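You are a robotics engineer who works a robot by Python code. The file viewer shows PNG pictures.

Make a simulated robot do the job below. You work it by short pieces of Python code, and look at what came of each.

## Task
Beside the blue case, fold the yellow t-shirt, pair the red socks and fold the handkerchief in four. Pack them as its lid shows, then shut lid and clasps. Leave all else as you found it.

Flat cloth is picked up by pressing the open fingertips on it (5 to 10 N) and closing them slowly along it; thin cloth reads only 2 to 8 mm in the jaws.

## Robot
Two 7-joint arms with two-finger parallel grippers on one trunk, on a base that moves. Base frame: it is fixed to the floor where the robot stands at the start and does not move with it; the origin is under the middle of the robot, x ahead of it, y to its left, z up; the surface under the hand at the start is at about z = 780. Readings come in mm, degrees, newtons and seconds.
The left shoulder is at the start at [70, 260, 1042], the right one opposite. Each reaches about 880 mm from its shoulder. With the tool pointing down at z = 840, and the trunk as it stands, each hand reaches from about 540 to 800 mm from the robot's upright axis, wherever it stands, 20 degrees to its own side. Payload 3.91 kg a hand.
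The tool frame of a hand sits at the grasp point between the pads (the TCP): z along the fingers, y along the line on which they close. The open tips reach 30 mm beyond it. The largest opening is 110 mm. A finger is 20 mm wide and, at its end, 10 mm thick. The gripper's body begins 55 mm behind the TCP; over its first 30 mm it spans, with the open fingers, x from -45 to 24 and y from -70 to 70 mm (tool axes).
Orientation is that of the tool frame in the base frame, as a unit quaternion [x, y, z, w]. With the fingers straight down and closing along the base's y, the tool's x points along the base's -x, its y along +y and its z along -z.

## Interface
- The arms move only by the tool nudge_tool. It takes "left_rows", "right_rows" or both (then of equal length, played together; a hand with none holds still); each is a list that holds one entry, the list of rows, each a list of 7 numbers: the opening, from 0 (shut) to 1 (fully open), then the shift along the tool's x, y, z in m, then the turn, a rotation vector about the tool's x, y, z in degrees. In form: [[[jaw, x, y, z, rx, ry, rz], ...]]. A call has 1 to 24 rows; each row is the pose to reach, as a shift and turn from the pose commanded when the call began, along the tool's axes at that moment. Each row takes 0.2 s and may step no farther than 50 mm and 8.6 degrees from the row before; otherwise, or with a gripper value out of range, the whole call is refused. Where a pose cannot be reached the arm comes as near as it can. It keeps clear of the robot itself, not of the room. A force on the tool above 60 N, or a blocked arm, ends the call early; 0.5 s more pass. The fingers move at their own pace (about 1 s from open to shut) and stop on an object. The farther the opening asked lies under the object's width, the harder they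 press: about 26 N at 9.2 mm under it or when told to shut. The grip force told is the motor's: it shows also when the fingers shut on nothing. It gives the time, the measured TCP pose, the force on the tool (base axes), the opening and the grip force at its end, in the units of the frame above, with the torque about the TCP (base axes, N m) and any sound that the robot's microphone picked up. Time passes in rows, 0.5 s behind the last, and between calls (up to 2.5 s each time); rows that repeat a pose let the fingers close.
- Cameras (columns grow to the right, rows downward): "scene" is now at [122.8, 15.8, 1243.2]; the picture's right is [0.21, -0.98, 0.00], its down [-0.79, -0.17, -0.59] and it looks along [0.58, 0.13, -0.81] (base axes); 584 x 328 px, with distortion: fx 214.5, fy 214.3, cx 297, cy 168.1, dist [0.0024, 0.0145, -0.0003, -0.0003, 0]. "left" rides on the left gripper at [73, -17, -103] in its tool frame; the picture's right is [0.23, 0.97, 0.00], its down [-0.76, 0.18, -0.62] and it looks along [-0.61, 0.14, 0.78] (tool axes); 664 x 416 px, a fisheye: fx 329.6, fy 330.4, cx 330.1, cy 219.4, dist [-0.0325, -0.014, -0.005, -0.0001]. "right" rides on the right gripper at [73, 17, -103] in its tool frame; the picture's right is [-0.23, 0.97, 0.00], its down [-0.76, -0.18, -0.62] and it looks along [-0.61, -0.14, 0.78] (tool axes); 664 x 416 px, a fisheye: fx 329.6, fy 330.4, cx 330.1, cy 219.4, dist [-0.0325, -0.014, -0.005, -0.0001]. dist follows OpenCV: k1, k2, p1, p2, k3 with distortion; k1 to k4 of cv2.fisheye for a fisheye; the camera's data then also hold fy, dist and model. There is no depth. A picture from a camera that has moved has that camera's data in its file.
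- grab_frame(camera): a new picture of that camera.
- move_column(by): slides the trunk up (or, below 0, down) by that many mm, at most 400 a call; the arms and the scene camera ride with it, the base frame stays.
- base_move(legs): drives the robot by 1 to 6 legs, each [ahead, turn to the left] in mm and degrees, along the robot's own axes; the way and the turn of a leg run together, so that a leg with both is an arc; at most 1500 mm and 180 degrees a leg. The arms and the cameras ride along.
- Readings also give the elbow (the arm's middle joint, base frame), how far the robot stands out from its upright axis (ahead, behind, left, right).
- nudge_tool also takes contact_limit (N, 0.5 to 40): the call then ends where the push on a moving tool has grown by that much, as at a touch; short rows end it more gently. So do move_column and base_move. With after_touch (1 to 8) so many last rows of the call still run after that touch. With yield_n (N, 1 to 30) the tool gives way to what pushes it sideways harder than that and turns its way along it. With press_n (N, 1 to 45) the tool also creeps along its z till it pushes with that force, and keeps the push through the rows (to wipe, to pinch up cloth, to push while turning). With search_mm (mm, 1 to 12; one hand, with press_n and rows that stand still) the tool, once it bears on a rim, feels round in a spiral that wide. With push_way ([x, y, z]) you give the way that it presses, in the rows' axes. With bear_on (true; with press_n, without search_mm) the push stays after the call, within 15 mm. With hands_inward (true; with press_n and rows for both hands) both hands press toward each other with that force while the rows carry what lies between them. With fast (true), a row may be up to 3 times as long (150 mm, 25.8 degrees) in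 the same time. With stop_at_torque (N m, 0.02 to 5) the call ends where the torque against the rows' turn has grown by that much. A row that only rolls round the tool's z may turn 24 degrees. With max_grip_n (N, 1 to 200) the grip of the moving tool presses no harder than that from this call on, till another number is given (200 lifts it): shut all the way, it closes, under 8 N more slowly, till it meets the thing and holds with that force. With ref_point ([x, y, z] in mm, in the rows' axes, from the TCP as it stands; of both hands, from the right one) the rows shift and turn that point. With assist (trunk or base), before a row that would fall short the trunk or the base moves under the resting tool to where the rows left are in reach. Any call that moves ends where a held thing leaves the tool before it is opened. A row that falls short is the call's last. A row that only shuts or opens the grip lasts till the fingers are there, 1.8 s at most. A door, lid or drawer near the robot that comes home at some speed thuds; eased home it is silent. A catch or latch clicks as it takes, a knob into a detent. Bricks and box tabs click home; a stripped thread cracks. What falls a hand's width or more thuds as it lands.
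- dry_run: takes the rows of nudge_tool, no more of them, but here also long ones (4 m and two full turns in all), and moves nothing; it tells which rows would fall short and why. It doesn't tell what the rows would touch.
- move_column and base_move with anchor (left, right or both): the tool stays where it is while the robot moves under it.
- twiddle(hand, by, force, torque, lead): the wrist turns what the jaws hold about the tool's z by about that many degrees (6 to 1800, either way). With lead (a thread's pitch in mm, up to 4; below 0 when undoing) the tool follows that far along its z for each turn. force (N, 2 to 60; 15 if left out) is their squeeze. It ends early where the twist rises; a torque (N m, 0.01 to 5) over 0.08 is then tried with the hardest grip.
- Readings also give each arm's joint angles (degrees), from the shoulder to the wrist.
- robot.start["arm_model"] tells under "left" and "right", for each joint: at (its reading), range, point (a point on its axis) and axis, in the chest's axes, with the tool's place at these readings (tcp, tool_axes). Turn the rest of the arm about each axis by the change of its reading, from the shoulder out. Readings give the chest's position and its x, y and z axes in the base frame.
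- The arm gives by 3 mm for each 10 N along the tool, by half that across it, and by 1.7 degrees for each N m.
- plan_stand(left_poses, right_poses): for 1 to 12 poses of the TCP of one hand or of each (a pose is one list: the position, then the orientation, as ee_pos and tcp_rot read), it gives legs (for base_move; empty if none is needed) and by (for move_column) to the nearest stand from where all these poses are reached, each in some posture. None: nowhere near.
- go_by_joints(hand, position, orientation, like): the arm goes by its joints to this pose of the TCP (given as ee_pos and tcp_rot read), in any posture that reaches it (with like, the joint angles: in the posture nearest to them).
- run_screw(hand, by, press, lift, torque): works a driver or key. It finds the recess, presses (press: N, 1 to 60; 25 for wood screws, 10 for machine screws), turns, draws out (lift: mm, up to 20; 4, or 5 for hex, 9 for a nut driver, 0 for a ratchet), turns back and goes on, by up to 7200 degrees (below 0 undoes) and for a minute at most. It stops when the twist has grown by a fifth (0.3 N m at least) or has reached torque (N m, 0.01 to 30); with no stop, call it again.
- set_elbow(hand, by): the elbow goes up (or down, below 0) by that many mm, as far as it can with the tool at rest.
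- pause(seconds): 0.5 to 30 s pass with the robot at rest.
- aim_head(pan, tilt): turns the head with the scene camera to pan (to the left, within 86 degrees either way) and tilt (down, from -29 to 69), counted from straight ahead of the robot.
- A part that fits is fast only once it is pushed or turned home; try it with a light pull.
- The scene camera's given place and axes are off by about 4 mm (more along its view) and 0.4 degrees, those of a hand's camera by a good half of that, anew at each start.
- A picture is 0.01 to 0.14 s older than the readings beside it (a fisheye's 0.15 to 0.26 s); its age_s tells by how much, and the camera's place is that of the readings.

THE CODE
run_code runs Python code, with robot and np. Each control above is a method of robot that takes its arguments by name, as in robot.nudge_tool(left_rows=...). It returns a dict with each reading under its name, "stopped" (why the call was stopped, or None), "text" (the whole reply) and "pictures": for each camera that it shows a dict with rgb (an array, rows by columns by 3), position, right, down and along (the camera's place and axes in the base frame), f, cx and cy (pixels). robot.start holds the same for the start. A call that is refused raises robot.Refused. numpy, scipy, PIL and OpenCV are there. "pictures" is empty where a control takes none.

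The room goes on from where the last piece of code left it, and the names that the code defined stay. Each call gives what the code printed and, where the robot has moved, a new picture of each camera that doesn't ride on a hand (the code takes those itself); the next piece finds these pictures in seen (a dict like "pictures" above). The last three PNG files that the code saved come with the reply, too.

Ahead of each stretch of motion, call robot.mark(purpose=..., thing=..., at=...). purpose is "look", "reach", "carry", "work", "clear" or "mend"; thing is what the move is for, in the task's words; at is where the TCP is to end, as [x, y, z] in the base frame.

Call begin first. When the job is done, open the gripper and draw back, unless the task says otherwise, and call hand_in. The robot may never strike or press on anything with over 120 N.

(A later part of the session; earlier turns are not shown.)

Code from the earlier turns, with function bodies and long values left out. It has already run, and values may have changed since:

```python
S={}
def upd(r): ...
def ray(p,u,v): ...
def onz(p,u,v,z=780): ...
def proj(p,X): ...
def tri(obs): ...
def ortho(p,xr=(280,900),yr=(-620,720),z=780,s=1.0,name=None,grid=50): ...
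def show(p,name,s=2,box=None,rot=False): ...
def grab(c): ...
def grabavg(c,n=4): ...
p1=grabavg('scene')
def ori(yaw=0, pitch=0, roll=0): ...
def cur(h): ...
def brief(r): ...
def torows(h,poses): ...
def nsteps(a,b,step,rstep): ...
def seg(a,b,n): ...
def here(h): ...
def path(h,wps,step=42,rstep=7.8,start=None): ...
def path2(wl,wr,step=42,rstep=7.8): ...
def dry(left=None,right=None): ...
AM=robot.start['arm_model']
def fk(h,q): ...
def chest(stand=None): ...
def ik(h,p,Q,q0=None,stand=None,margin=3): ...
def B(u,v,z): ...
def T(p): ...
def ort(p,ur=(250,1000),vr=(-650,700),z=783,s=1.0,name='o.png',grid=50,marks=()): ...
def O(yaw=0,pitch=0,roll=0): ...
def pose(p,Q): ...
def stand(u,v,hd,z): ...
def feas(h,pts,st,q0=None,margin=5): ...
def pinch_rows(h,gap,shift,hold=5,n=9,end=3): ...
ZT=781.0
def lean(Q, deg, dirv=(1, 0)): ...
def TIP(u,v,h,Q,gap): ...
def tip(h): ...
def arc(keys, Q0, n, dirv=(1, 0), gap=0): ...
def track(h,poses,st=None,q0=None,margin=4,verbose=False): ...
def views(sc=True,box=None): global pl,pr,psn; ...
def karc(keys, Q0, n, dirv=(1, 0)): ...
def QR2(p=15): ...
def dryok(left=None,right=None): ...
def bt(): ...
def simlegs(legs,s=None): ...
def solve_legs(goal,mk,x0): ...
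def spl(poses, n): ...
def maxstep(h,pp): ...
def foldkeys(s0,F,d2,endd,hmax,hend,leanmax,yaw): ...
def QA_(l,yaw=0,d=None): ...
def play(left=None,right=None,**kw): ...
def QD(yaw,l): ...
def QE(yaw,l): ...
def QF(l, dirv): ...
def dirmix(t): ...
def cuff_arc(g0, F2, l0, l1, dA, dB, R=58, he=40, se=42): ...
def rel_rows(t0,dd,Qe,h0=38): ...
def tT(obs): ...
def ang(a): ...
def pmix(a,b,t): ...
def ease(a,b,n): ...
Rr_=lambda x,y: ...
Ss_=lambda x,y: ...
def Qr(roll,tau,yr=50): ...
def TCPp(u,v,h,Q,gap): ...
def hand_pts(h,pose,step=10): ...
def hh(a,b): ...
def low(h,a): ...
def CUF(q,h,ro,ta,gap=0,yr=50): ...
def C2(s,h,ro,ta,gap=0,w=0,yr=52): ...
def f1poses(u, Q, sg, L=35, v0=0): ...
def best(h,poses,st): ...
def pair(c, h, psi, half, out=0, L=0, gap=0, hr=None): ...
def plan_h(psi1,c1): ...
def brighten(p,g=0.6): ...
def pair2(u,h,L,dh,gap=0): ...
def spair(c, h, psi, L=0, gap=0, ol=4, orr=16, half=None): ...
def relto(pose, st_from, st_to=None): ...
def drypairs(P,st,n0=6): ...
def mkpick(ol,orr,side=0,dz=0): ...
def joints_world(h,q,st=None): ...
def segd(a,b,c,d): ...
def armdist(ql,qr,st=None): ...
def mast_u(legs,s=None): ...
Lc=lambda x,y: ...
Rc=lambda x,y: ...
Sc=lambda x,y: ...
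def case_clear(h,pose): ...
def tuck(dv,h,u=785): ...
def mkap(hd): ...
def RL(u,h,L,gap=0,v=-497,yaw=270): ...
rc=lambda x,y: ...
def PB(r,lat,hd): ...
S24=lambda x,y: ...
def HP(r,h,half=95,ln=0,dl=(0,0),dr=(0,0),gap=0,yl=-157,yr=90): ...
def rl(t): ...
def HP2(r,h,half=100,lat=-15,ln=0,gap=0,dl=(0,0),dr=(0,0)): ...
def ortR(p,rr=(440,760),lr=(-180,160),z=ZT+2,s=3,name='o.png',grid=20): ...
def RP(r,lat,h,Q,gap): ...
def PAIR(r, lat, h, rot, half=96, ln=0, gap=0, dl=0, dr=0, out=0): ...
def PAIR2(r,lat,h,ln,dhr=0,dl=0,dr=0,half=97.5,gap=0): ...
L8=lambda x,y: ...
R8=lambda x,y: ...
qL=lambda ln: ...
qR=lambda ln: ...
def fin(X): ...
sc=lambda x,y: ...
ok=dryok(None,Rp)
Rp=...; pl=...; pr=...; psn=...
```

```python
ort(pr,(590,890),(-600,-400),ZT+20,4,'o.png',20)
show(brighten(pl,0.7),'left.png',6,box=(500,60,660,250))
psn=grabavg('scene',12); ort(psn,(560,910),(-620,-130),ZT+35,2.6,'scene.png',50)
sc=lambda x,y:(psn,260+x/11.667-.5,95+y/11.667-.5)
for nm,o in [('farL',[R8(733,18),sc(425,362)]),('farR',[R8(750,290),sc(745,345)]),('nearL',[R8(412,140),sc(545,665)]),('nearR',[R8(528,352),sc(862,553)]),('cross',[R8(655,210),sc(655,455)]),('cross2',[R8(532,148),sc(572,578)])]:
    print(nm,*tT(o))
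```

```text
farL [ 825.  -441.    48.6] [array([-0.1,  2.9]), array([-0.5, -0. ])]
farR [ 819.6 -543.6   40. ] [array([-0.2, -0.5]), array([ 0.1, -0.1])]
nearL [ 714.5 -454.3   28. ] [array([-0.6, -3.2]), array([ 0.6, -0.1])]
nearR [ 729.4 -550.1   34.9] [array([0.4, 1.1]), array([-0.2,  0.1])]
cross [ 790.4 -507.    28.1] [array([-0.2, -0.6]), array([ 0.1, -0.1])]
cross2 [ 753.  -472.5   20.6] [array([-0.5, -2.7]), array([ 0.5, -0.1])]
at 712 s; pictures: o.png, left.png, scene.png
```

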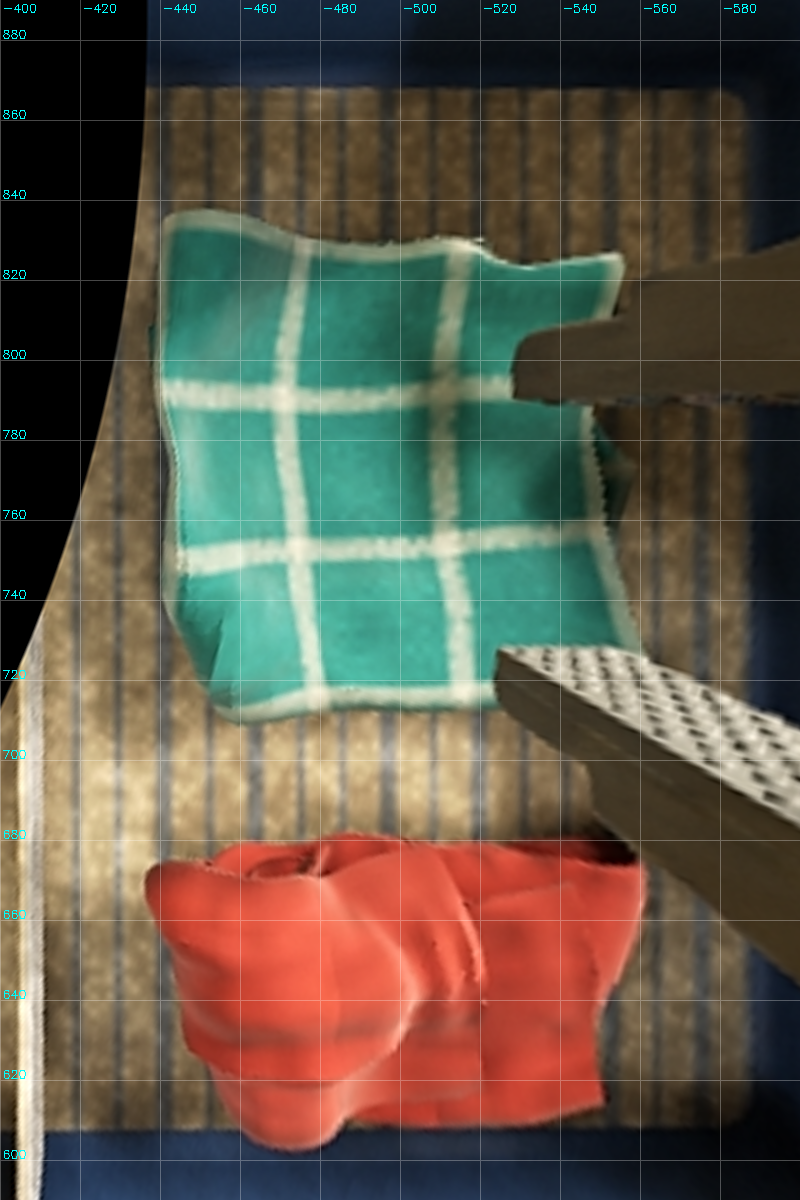

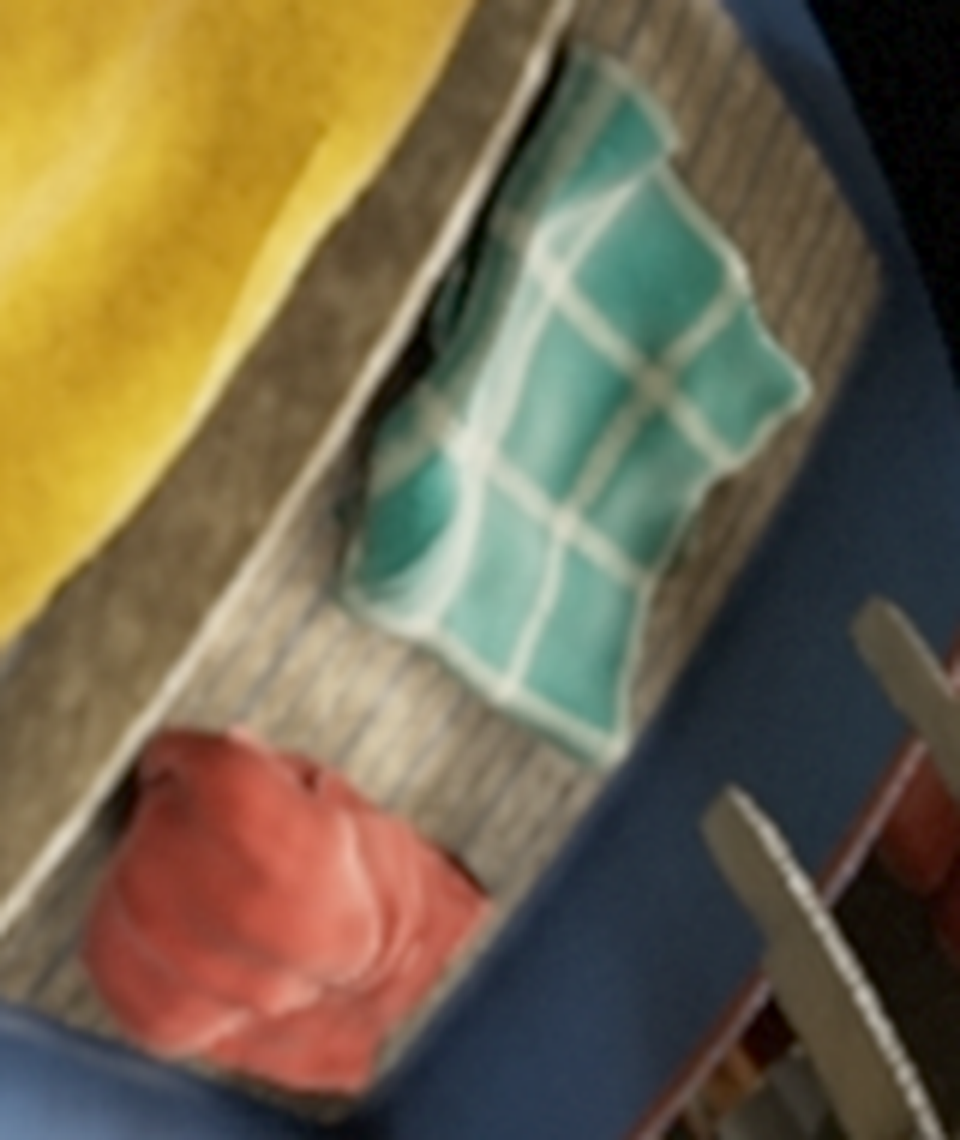

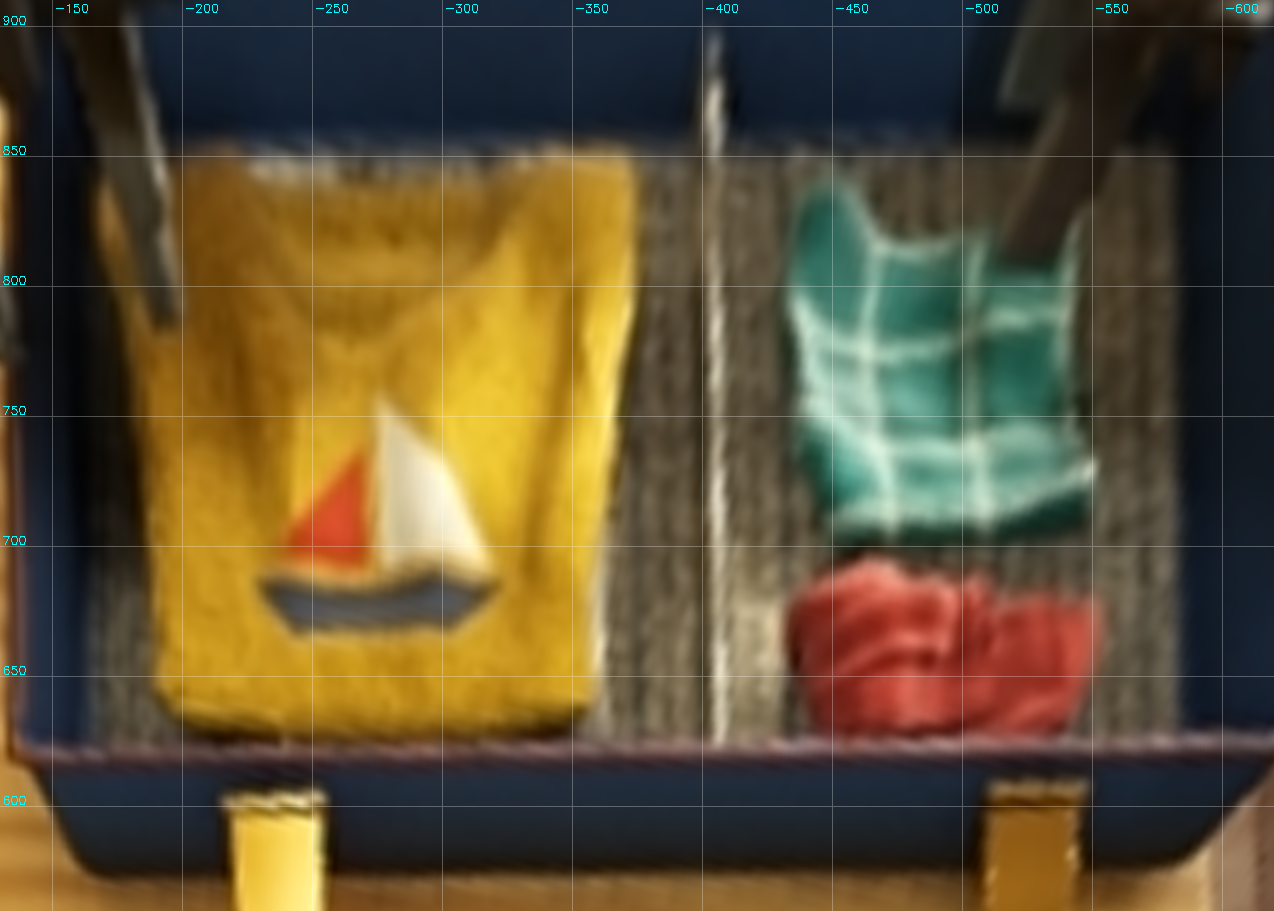

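```python
def press_at(v,u=768,gap=78,first=None):
    Rp=spl([here('right')]+(first or [])+[RL(u,58,0,gap,v=v),RL(u,24,0,gap,v=v)],7)+[RL(u,h,0,gap,v=v) for h in (18,14,11)]
    ok=dryok(None,Rp); print(ok,[case_clear('right',x)[0] for x in Rp])
    if not ok[0]: return False
    robot.mark(purpose='work',thing='handkerchief',at=[round(float(x)) for x in Rp[-1][0]])
    r=play(None,Rp,quiet=True)
    p,Q=cur('right'); r=play(None,[(p,Q,gap/110)]*8,press_n=12,quiet=True); print(tip('right'),r['right_contact_force'])
    return True
if press_at(-455,first=[RL(763,88,3,70,v=-470)]):
    Rp=[RL(768,h,0,78,v=v) for v,h in ((-455,14),(-455,28),(-458,48),(-472,64),(-497,70))]
    r=play(None,Rp,quiet=True); pr=grabavg('right',3); psn=grabavg('scene',8)
    show(pr,'right.png',1.8); show(psn,'scene.png',11.667,box=(260,95,380,185))
```

```text
(True, '') [84, 76, 70, 64, 60, 60, 52, 49, 47, 46]
[ 768.9 -455.2    7.3] [-1.9, -1.5, 11.5]
at 717 s; pictures: scene, right.png, scene.png
```

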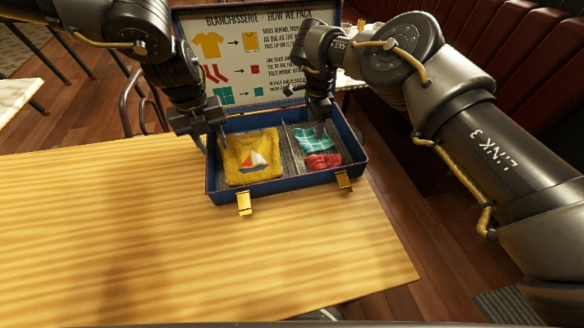

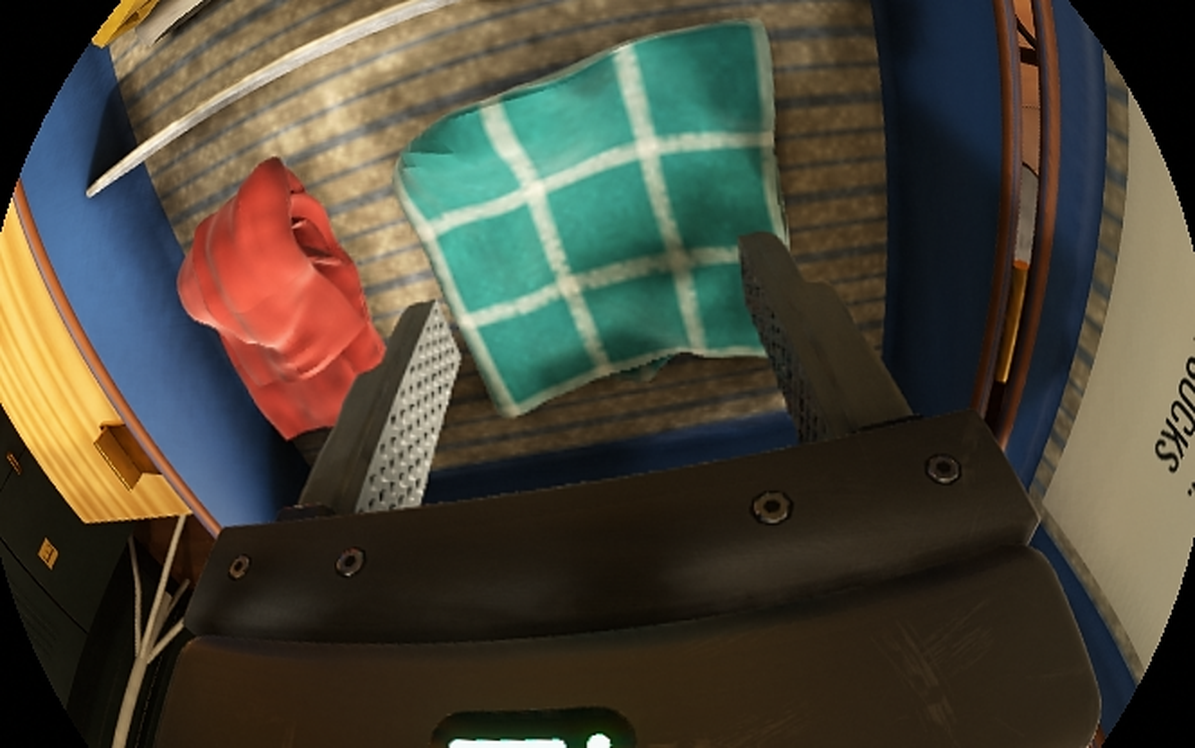

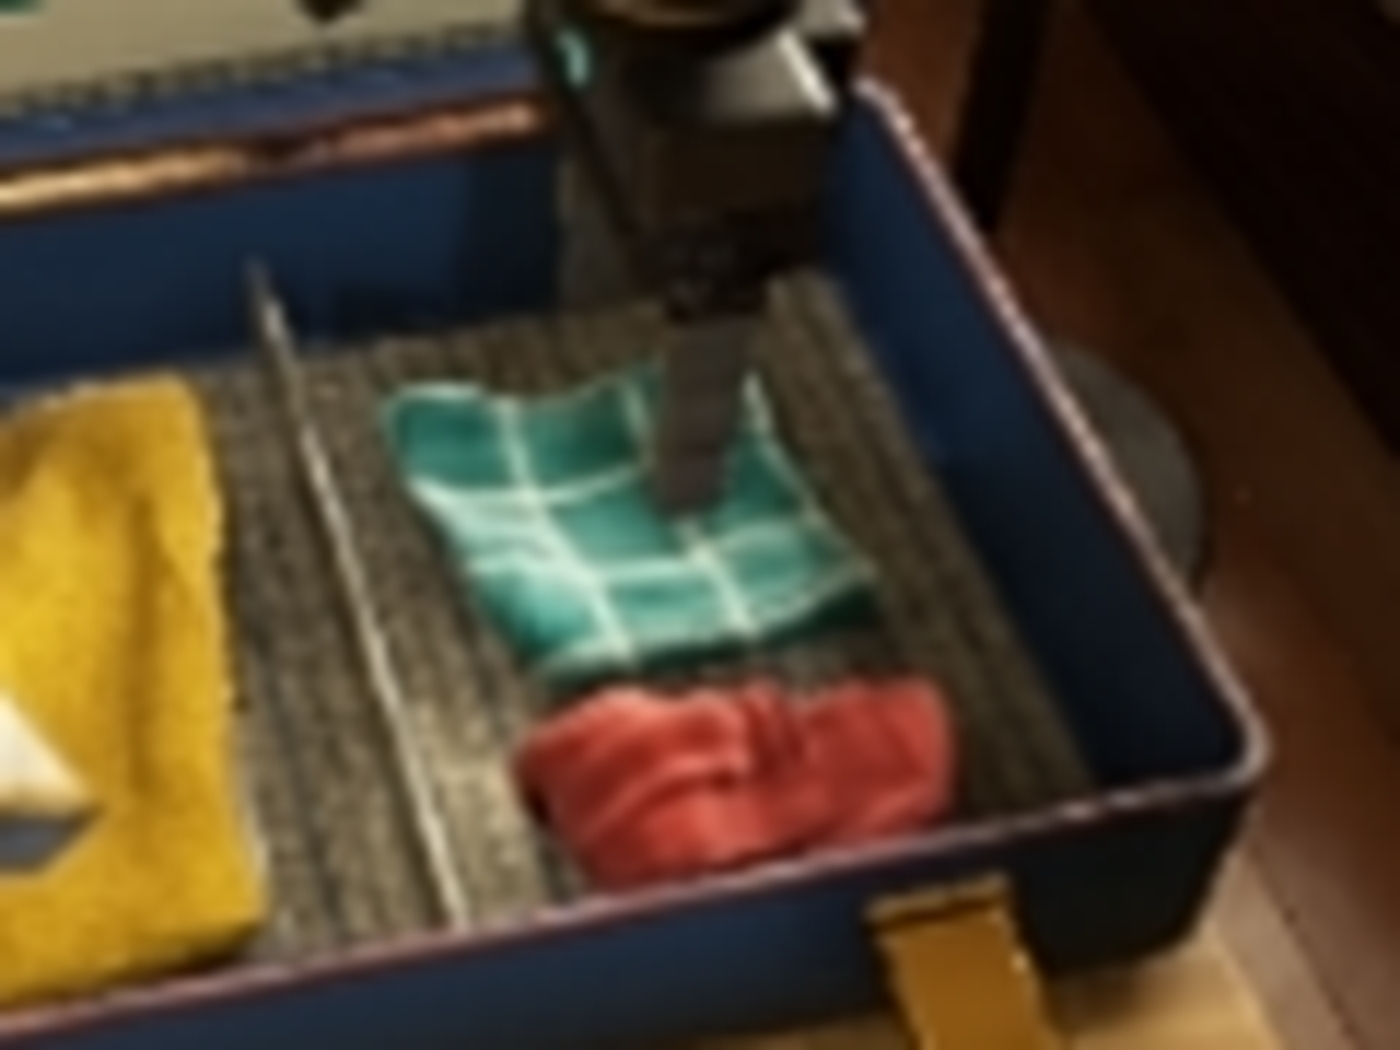

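```python
def press_at2(v,u,gap):
    Rp=spl([here('right'),RL(u,62,0,gap,v=v+8),RL(u,26,0,gap,v=v)],6)+[RL(u,h,0,gap,v=v) for h in (19,14,11)]
    ok=dryok(None,Rp); print(ok,[case_clear('right',x)[0] for x in Rp])
    if not ok[0]: return False
    robot.mark(purpose='work',thing='handkerchief',at=[round(float(x)) for x in Rp[-1][0]])
    r=play(None,Rp,quiet=True)
    p,Q=cur('right'); r=play(None,[(p,Q,gap/110)]*8,press_n=12,quiet=True); print(tip('right'),r['right_contact_force'])
    return True
if press_at2(-537,772,70):
    Rp=[RL(u,h,l,70,v=v) for u,v,h,l in ((772,-537,14,0),(772,-537,28,0),(772,-535,50,2),(770,-530,78,6),(766,-522,108,10),(762,-515,130,14))]
    robot.mark(purpose='clear',thing='handkerchief',at=[round(float(x)) for x in Rp[-1][0]])
    r=play(None,Rp,quiet=True); pr=grabavg('right',3); psn=grabavg('scene',8); pl=grabavg('left',6)
    show(pr,'right.png',1.8); show(psn,'scene.png',11.667,box=(260,95,380,185)); show(brighten(pl,0.7),'left.png',6,box=(500,60,660,250))
```

```text
(True, '') [61, 59, 52, 48, 45, 32, 26, 21, 18]
[ 771.7 -537.2    7.2] [-0.3, -0.8, 12.1]
at 724 s; pictures: scene, right.png, scene.png, left.png
```

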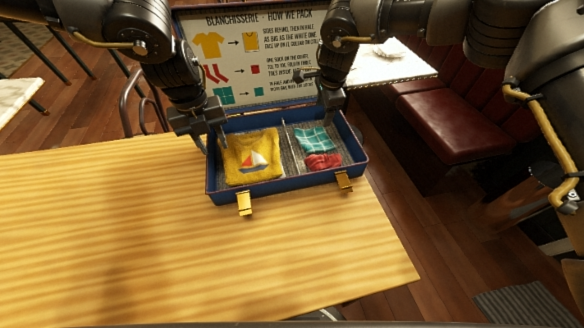

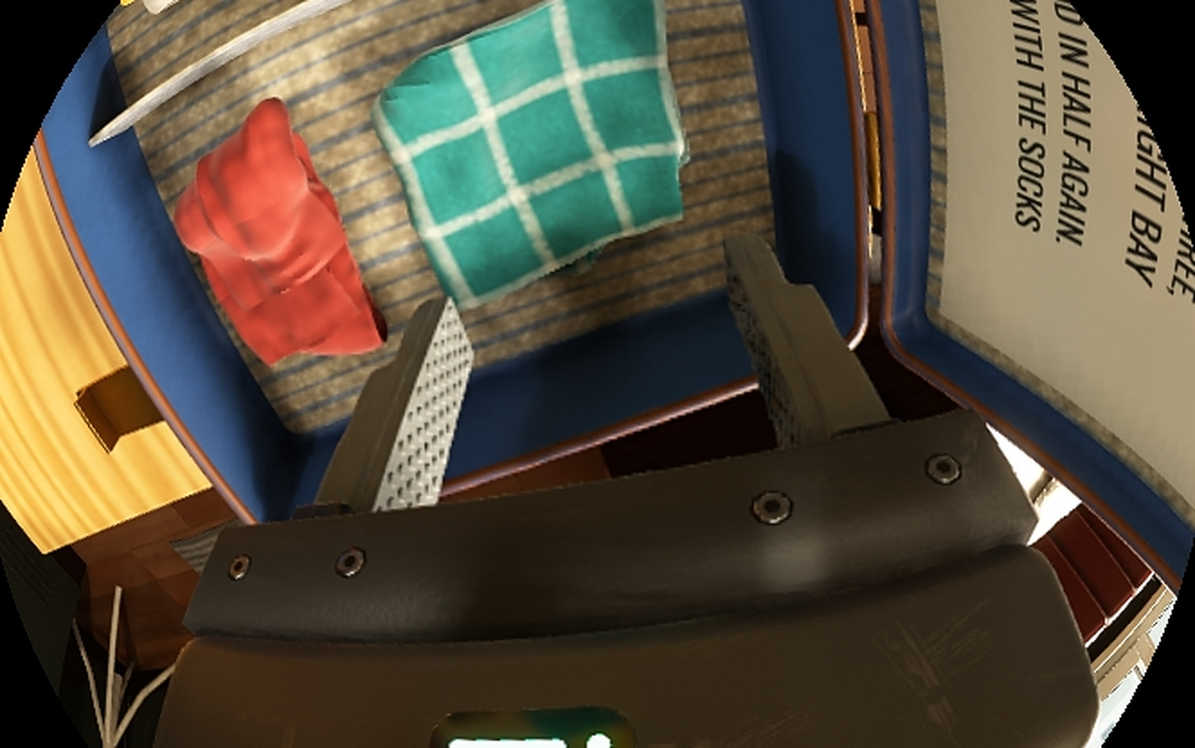

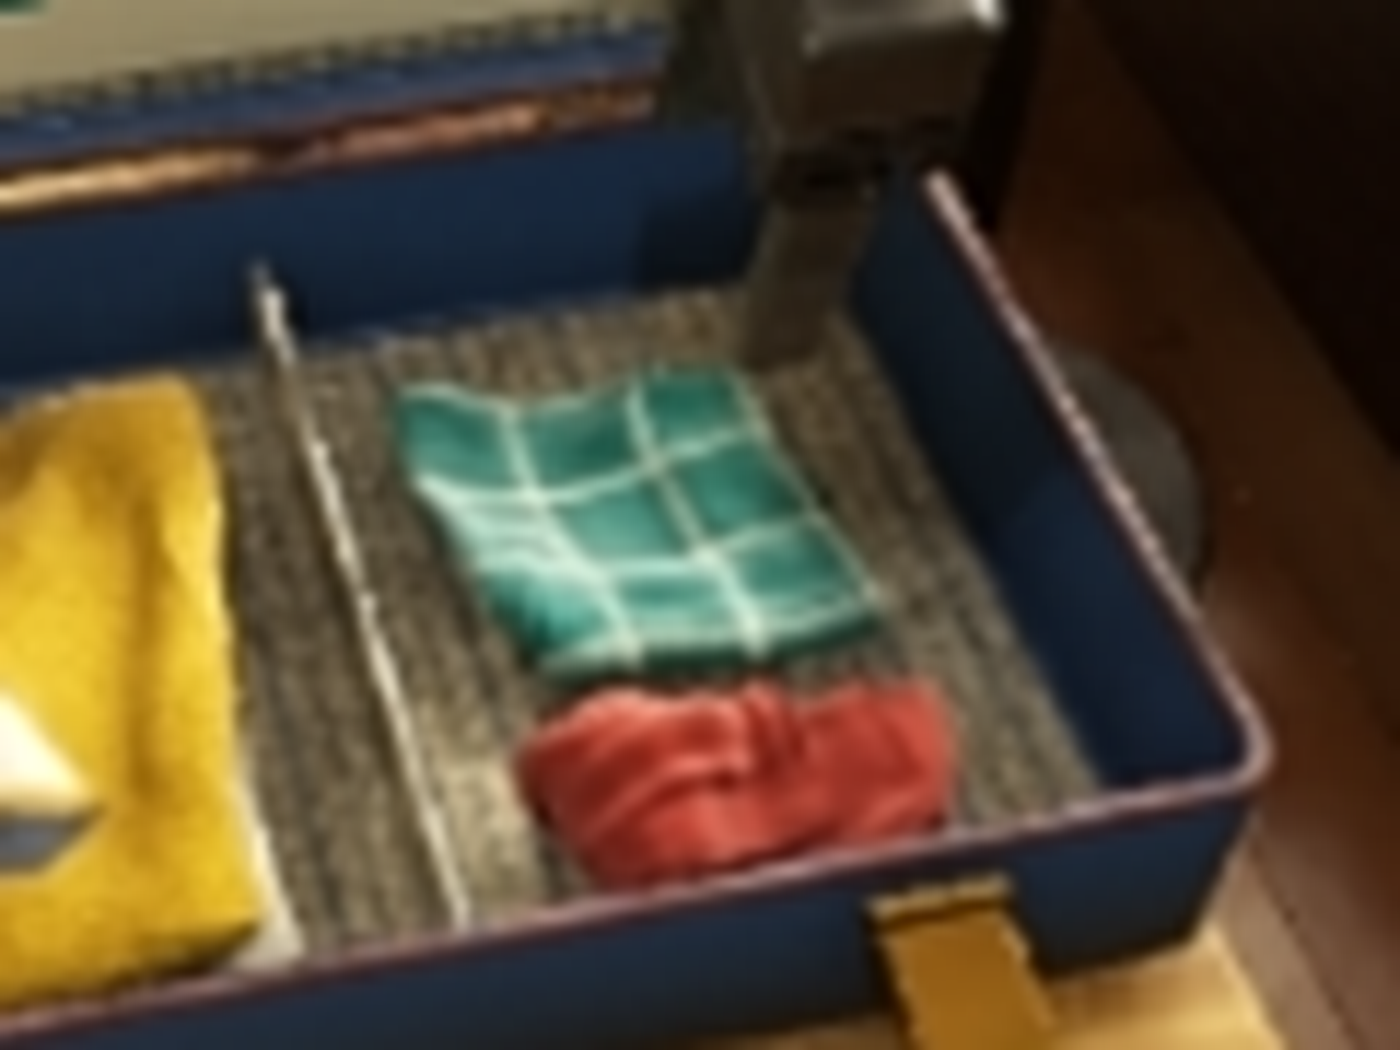

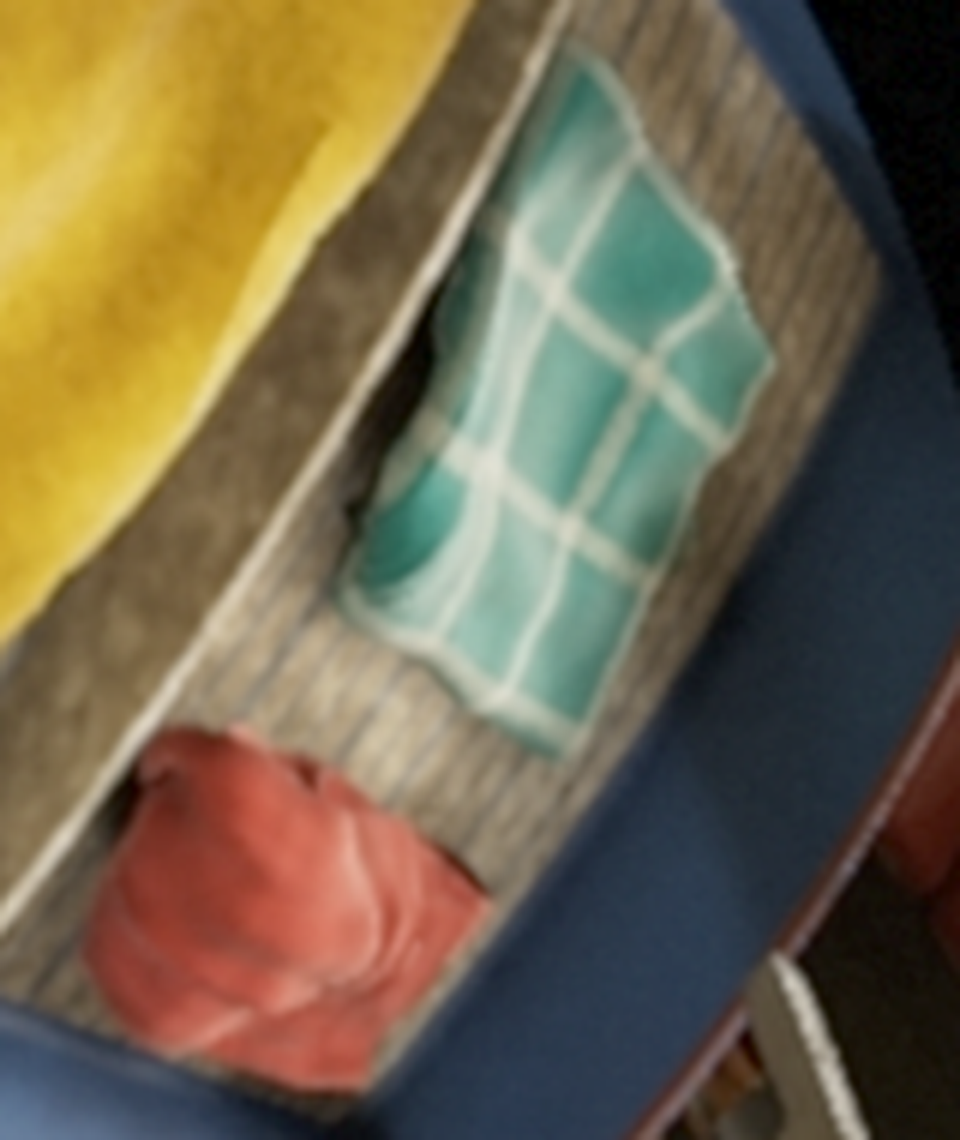

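```python
sc=lambda x,y:(psn,260+x/11.667-.5,95+y/11.667-.5)
for nm,o in [('farR',[R8(682,218),sc(735,372)]),('far2',[R8(680,150),sc(638,378)]),('nearL',[R8(378,103),sc(548,668)]),('nearR',[R8(465,308),sc(878,603)]),('cross',[R8(603,160),sc(655,460)]),('r1',[R8(627,233),sc(765,428)]),('r2',[R8(550,268),sc(820,515)])]:
    print(nm,*tT(o))
psPack=psn
robot.mark(purpose='look',thing='lid of the blue case',at=[round(float(x)) for x in cur('right')[0]])
r=upd(robot.aim_head(pan=4,tilt=36))
psn=grabavg('scene',12); show(psn,'scene.png',2.4); show(brighten(psn,0.75),'o.png',7,box=(180,40,380,140))
```

```text
farR [ 818.6 -540.1   29.9] [array([0.1, 0.4]), array([-0.1,  0. ])]
far2 [ 823.3 -510.1   29.5] [array([0. , 0.3]), array([-0.1,  0. ])]
nearL [ 714.8 -454.    25.9] [array([-0.1, -1.5]), array([ 0.3, -0. ])]
nearR [ 718.5 -552.3   24.7] [array([0.4, 1. ]), array([-0.2,  0.1])]
cross [ 791.9 -507.1   24.3] [array([-0.,  0.]), array([ 0., -0.])]
r1 [ 794.1 -541.6   27.5] [array([0.4, 1.4]), array([-0.3,  0.1])]
r2 [ 758.8 -548.3   22.7] [array([0.3, 1. ]), array([-0.2,  0.1])]
at 725 s; pictures: scene, scene.png, o.png
```

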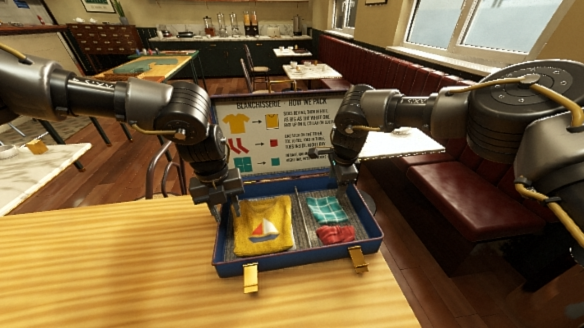

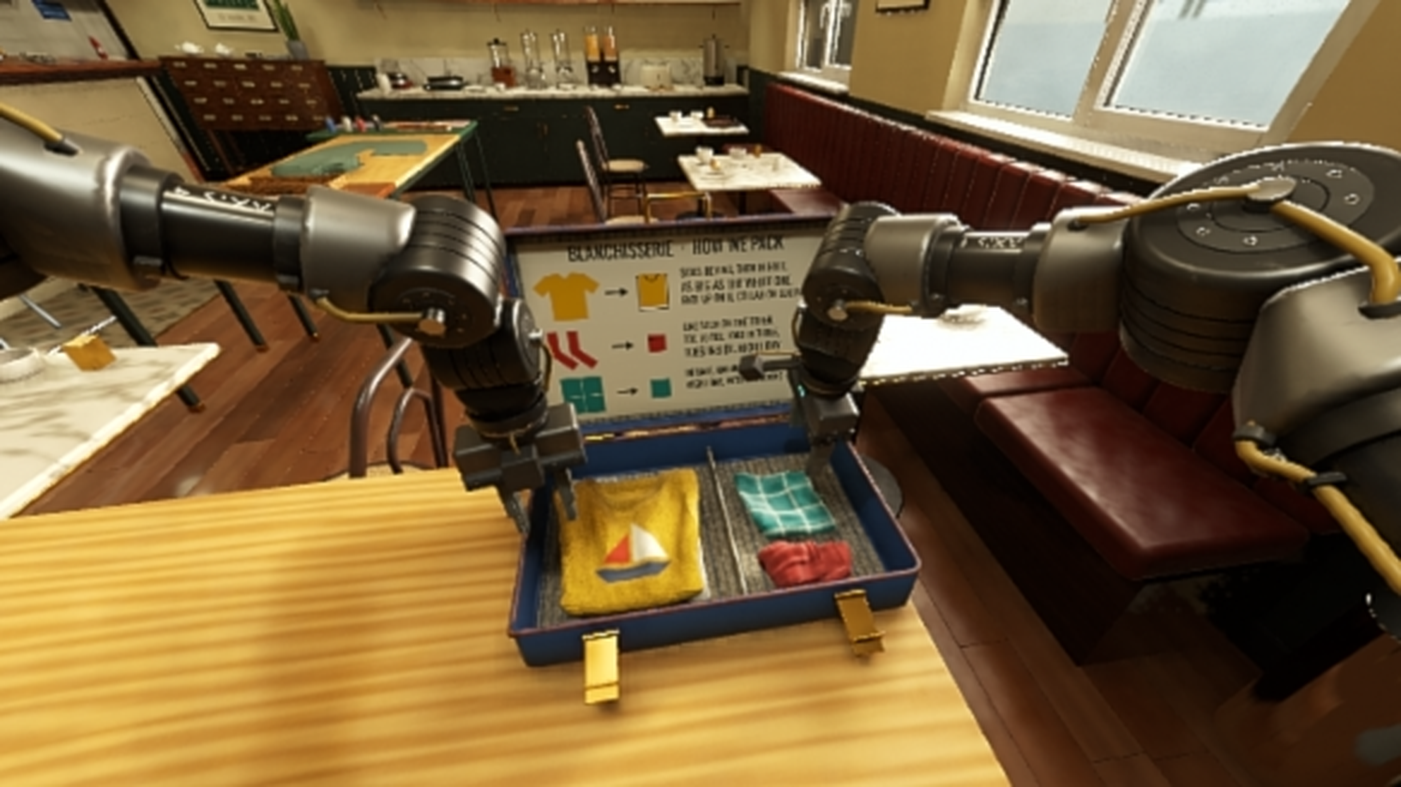

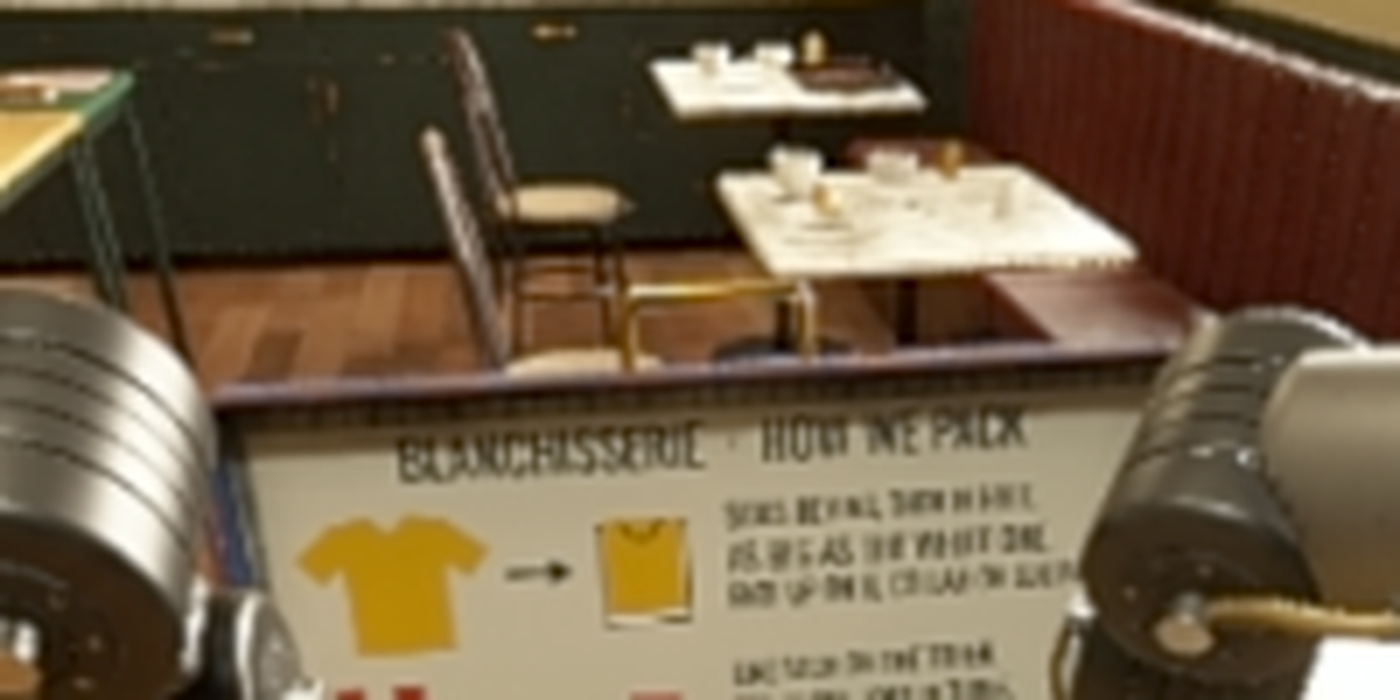

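```python
psLid=psn
show(brighten(p1,0.75),'o.png',10,box=(215,80,345,140))
show(brighten(psLid,0.75),'scene.png',16,box=(250,70,315,105))
print(T(p1['position'])-[0,0,ZT],T(psLid['position'])-[0,0,ZT])
```

```text
[134.1 -47.8 504.8] [ 268.9 -309.8  576.7]
at 725 s; pictures: o.png, scene.png
```

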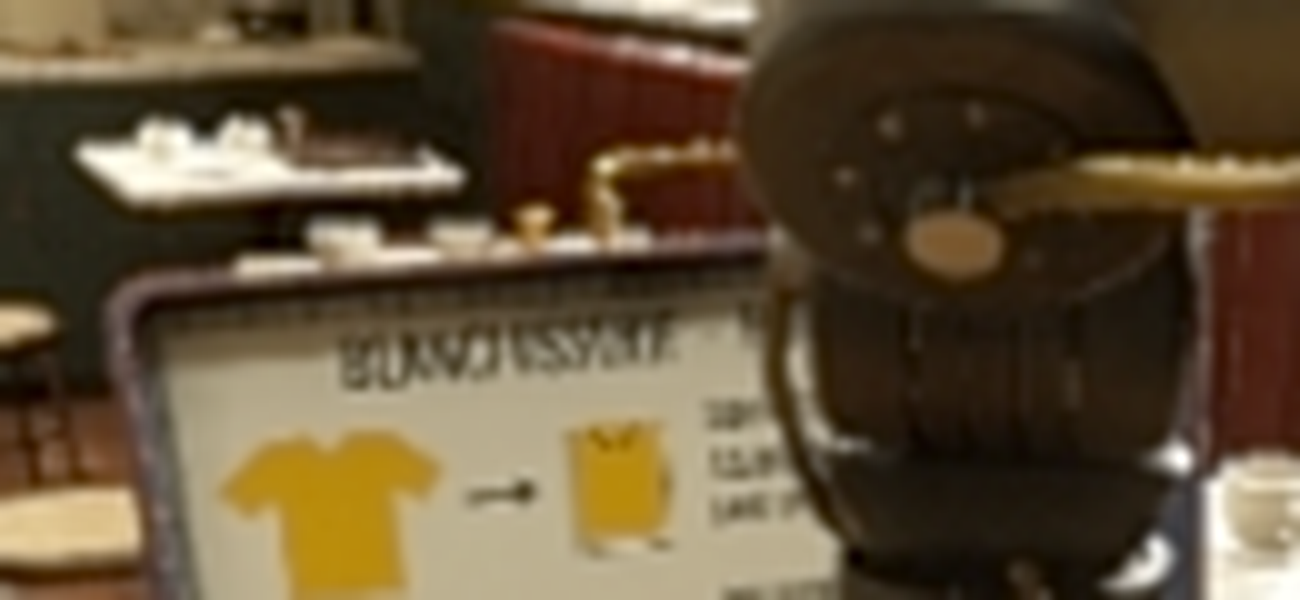

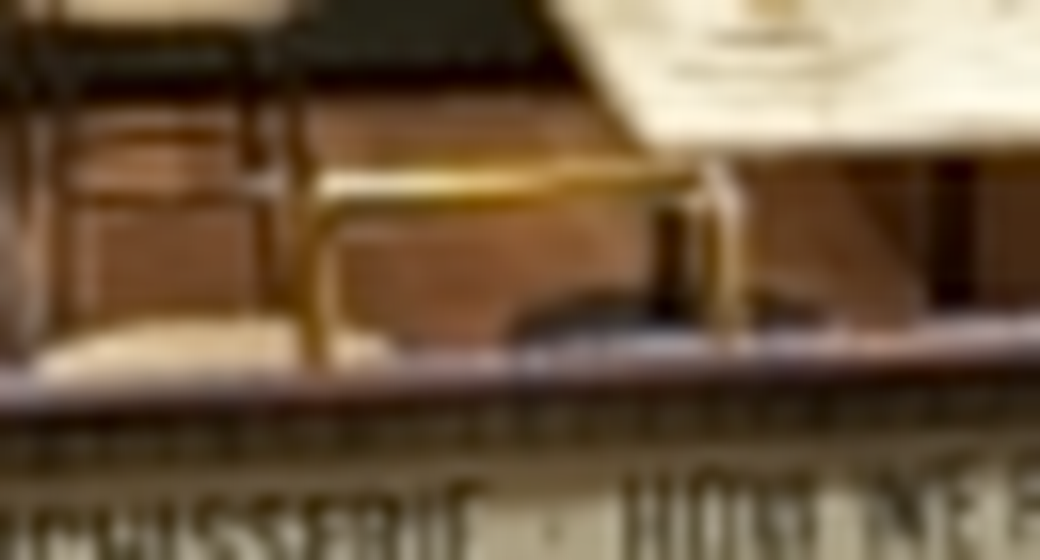

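```python
A1=lambda x,y:(p1,215+x/10-.5,80+y/10-.5); A2=lambda x,y:(psLid,250+x/16-.5,70+y/16-.5); A3=lambda x,y:(psLid,180+x/7-.5,40+y/7-.5)
print('handle TL',*tT([A1(603,165),A2(315,195)]))
print('handle foot L',*tT([A1(608,243),A2(318,372)]))
print('B letter',*tT([A1(345,365),A3(402,460)]))
print('dot',*tT([A1(708,335),A2(552,527)]))
def onu(o,u):
    d=T(ray(*o)); p=T(o[0]['position']); X=p+d*(u-p[0])/d[0]; X[2]-=ZT; return np.round(X)
for u in (970,985,1000,1015):
    print(u,onu(A2(315,195),u),onu(A2(725,172),u),onu(A2(520,375),u))
print('piping',*tT([A1(608,260),A2(318,392)]))
```

```text
handle TL [ 962.6 -336.8  404.9] [array([0. , 0.1]), array([-0.1, -0.1])]
handle foot L [ 950.6 -333.9  376.3] [array([0.2, 0.4]), array([-0.2, -0.5])]
B letter [ 962.7 -229.4  337.2] [array([0., 0.]), array([-0., -0.])]
dot [ 967.7 -380.8  336. ] [array([-0., -0.]), array([0. , 0.1])]
970 [ 970. -337.  403.] [ 970. -418.  404.] [ 970. -376.  367.]
985 [ 985. -338.  399.] [ 985. -420.  400.] [ 985. -377.  362.]
1000 [1000. -338.  395.] [1000. -422.  396.] [1000. -378.  358.]
1015 [1015. -339.  392.] [1015. -425.  393.] [1015. -380.  353.]
piping [ 953.8 -334.2  370.4] [array([0. , 0.1]), array([-0.1, -0.1])]
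at 725 s; pictures: none, as the robot has not moved
```

```python
views()
print(bt(),tip('left'),tip('right'))
print({k:v for k,v in S.items() if 'pictures' not in k and k!='text'})
print(AM['left']['range'],AM['right']['range'])
```

```text
[ 133.4 -285.8  -13.2] [ 674.2 -197.3  140. ] [ 762.1 -515.   123.2]
{'stopped': None, 'clock': 724.8, 'left_ee_pos': [698.3, -75.6, 951.0], 'left_tcp_rot': [0.987, 0.157, -0.005, 0.026], 'left_contact_force': [-0.1, 0.0, -0.3], 'left_ft_torque': [-0.01, -0.01, 0.01], 'left_finger_gap': 39.8, 'left_gripper_force': 0.0, 'left_joint angles': [120.2, 28.0, -121.4, 109.5, -62.9, 20.1, 10.7], 'left_elbow': [580.0, 136.0, 1292.0], 'right_ee_pos': [832.9, -376.2, 933.3], 'right_tcp_rot': [0.638, 0.761, 0.094, 0.076], 'right_contact_force': [-0.5, -0.5, -0.2], 'right_ft_torque': [0.07, -0.09, 0.01], 'right_finger_gap': 69.5, 'right_gripper_force': 0.0, 'right_joint angles': [109.0, 5.0, -118.1, 71.3, -62.1, 15.0, -124.2], 'right_elbow': [598.0, -547.0, 1241.0], 'trunk travel left (down, up)': [-642.0, 298.0], 'robot x, y, heading': [181.0, -258.3, -3.2], 'stands out': [710.0, 280.0, 490.0, 340.0], 'chest position': [180.1, -256.6, 1131.6], 'chest axes': [[0.9984, -0.0569, -0.0002], [0.0569, 0.9984, -0.0001], [0.0002, 0.0001, 1.0]], 'head pan, tilt': [4.0, 36.0], 'arm_model': {'left': {'at': [138.17, 35.96, -133.63, 96.85, -74.68, 35.58, 140.91], 'range': [[-66.0, 170.0], [-23.0, 147.0], [-147.0, 147.0], [2.0, 144.0], [-84.0, 84.0], [-115.0, 115.0], [-172.0, 172.0]], 'point': [[69.8, 187.7, 0.1], [69.8, 260.0, 0.1], [131.1, 326.7, 68.6], [298.8, 464.0, 224.0], [487.2, 328.7, 192.3], [522.2, 357.1, 129.3], [522.3, 357.1, 74.3]], 'axis': [[0.0, -1.0, -0.0001], [-0.7453, -0.0001, 0.6667], [-0.5397, -0.5871, -0.6033], [0.2694, 0.5586, -0.7845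], [-0.6309, -0.5131, -0.5819], [-0.6305, 0.7762, -0.0008], [-0.0005, 0.0005, 1.0]], 'slides': [False, False, False, False, False, False, False], 'tcp': [522.3, 357.0, -60.7], 'tool_axes': [[-1.0, 0.0001, -0.0005], [0.0001, 1.0, -0.0005], [0.0005, -0.0005, -1.0]]}, 'right': {'at': [134.4, 13.51, -123.82, 84.72, -73.9, 44.6, 154.47], 'range': [[-66.0, 170.0], [-23.0, 147.0], [-147.0, 147.0], [2.0, 144.0], [-84.0, 84.0], [-115.0, 115.0], [-172.0, 172.0]], 'point': [[69.8, -187.9, 0.1], [69.8, -260.3, 0.1], [148.7, -286.8, 77.3], [349.0, -323.6, 249.4], [505.8, -151.4, 225.2], [554.9, -174.9, 170.0], [554.9, -174.9, 115.0]], 'axis': [[0.0, -1.0, -0.0001], [0.6998, 0.0001, -0.7143], [0.6946, -0.2336, 0.6804], [-0.4885, 0.5411, 0.6845], [0.643, -0.307, 0.7016], [0.4312, 0.9022, -0.0004], [-0.0008, -0.0001, -1.0]], 'slides': [False, False, False, False, False, False, False], 'tcp': [554.7, -174.9, -20.0], 'tool_axes': [[-1.0, 0.0003, 0.0008], [0.0003, 1.0, -0.0001], [-0.0008, -0.0001, -1.0]]}}, "right joints allow a turn about the tool's z of": [310.0, -60.0], "left joints allow a turn about the tool's z of": [190.0, -160.0], 'left_mean force': [-0.03, -0.21, -0.35], 'right_mean force': [-0.1, -0.72, 9.15], 'left hand out of reach, approached as far as the arm can': 'row 16 (row 16: the arm would meet the other arm; short by 7.0 mm and 8.0 degrees)', 'right hand out of reach, approached as far as the arm can': 'row 16 (row 16: the arm would meet the other arm; short by 7.0 mm and 2.0 degrees)'}
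[[-66.0, 170.0], [-23.0, 147.0], [-147.0, 147.0], [2.0, 144.0], [-84.0, 84.0], [-115.0, 115.0], [-172.0, 172.0]] [[-66.0, 170.0], [-23.0, 147.0], [-147.0, 147.0], [2.0, 144.0], [-84.0, 84.0], [-115.0, 115.0], [-172.0, 172.0]]
at 725 s; pictures: left.png, right.png, scene.png
```

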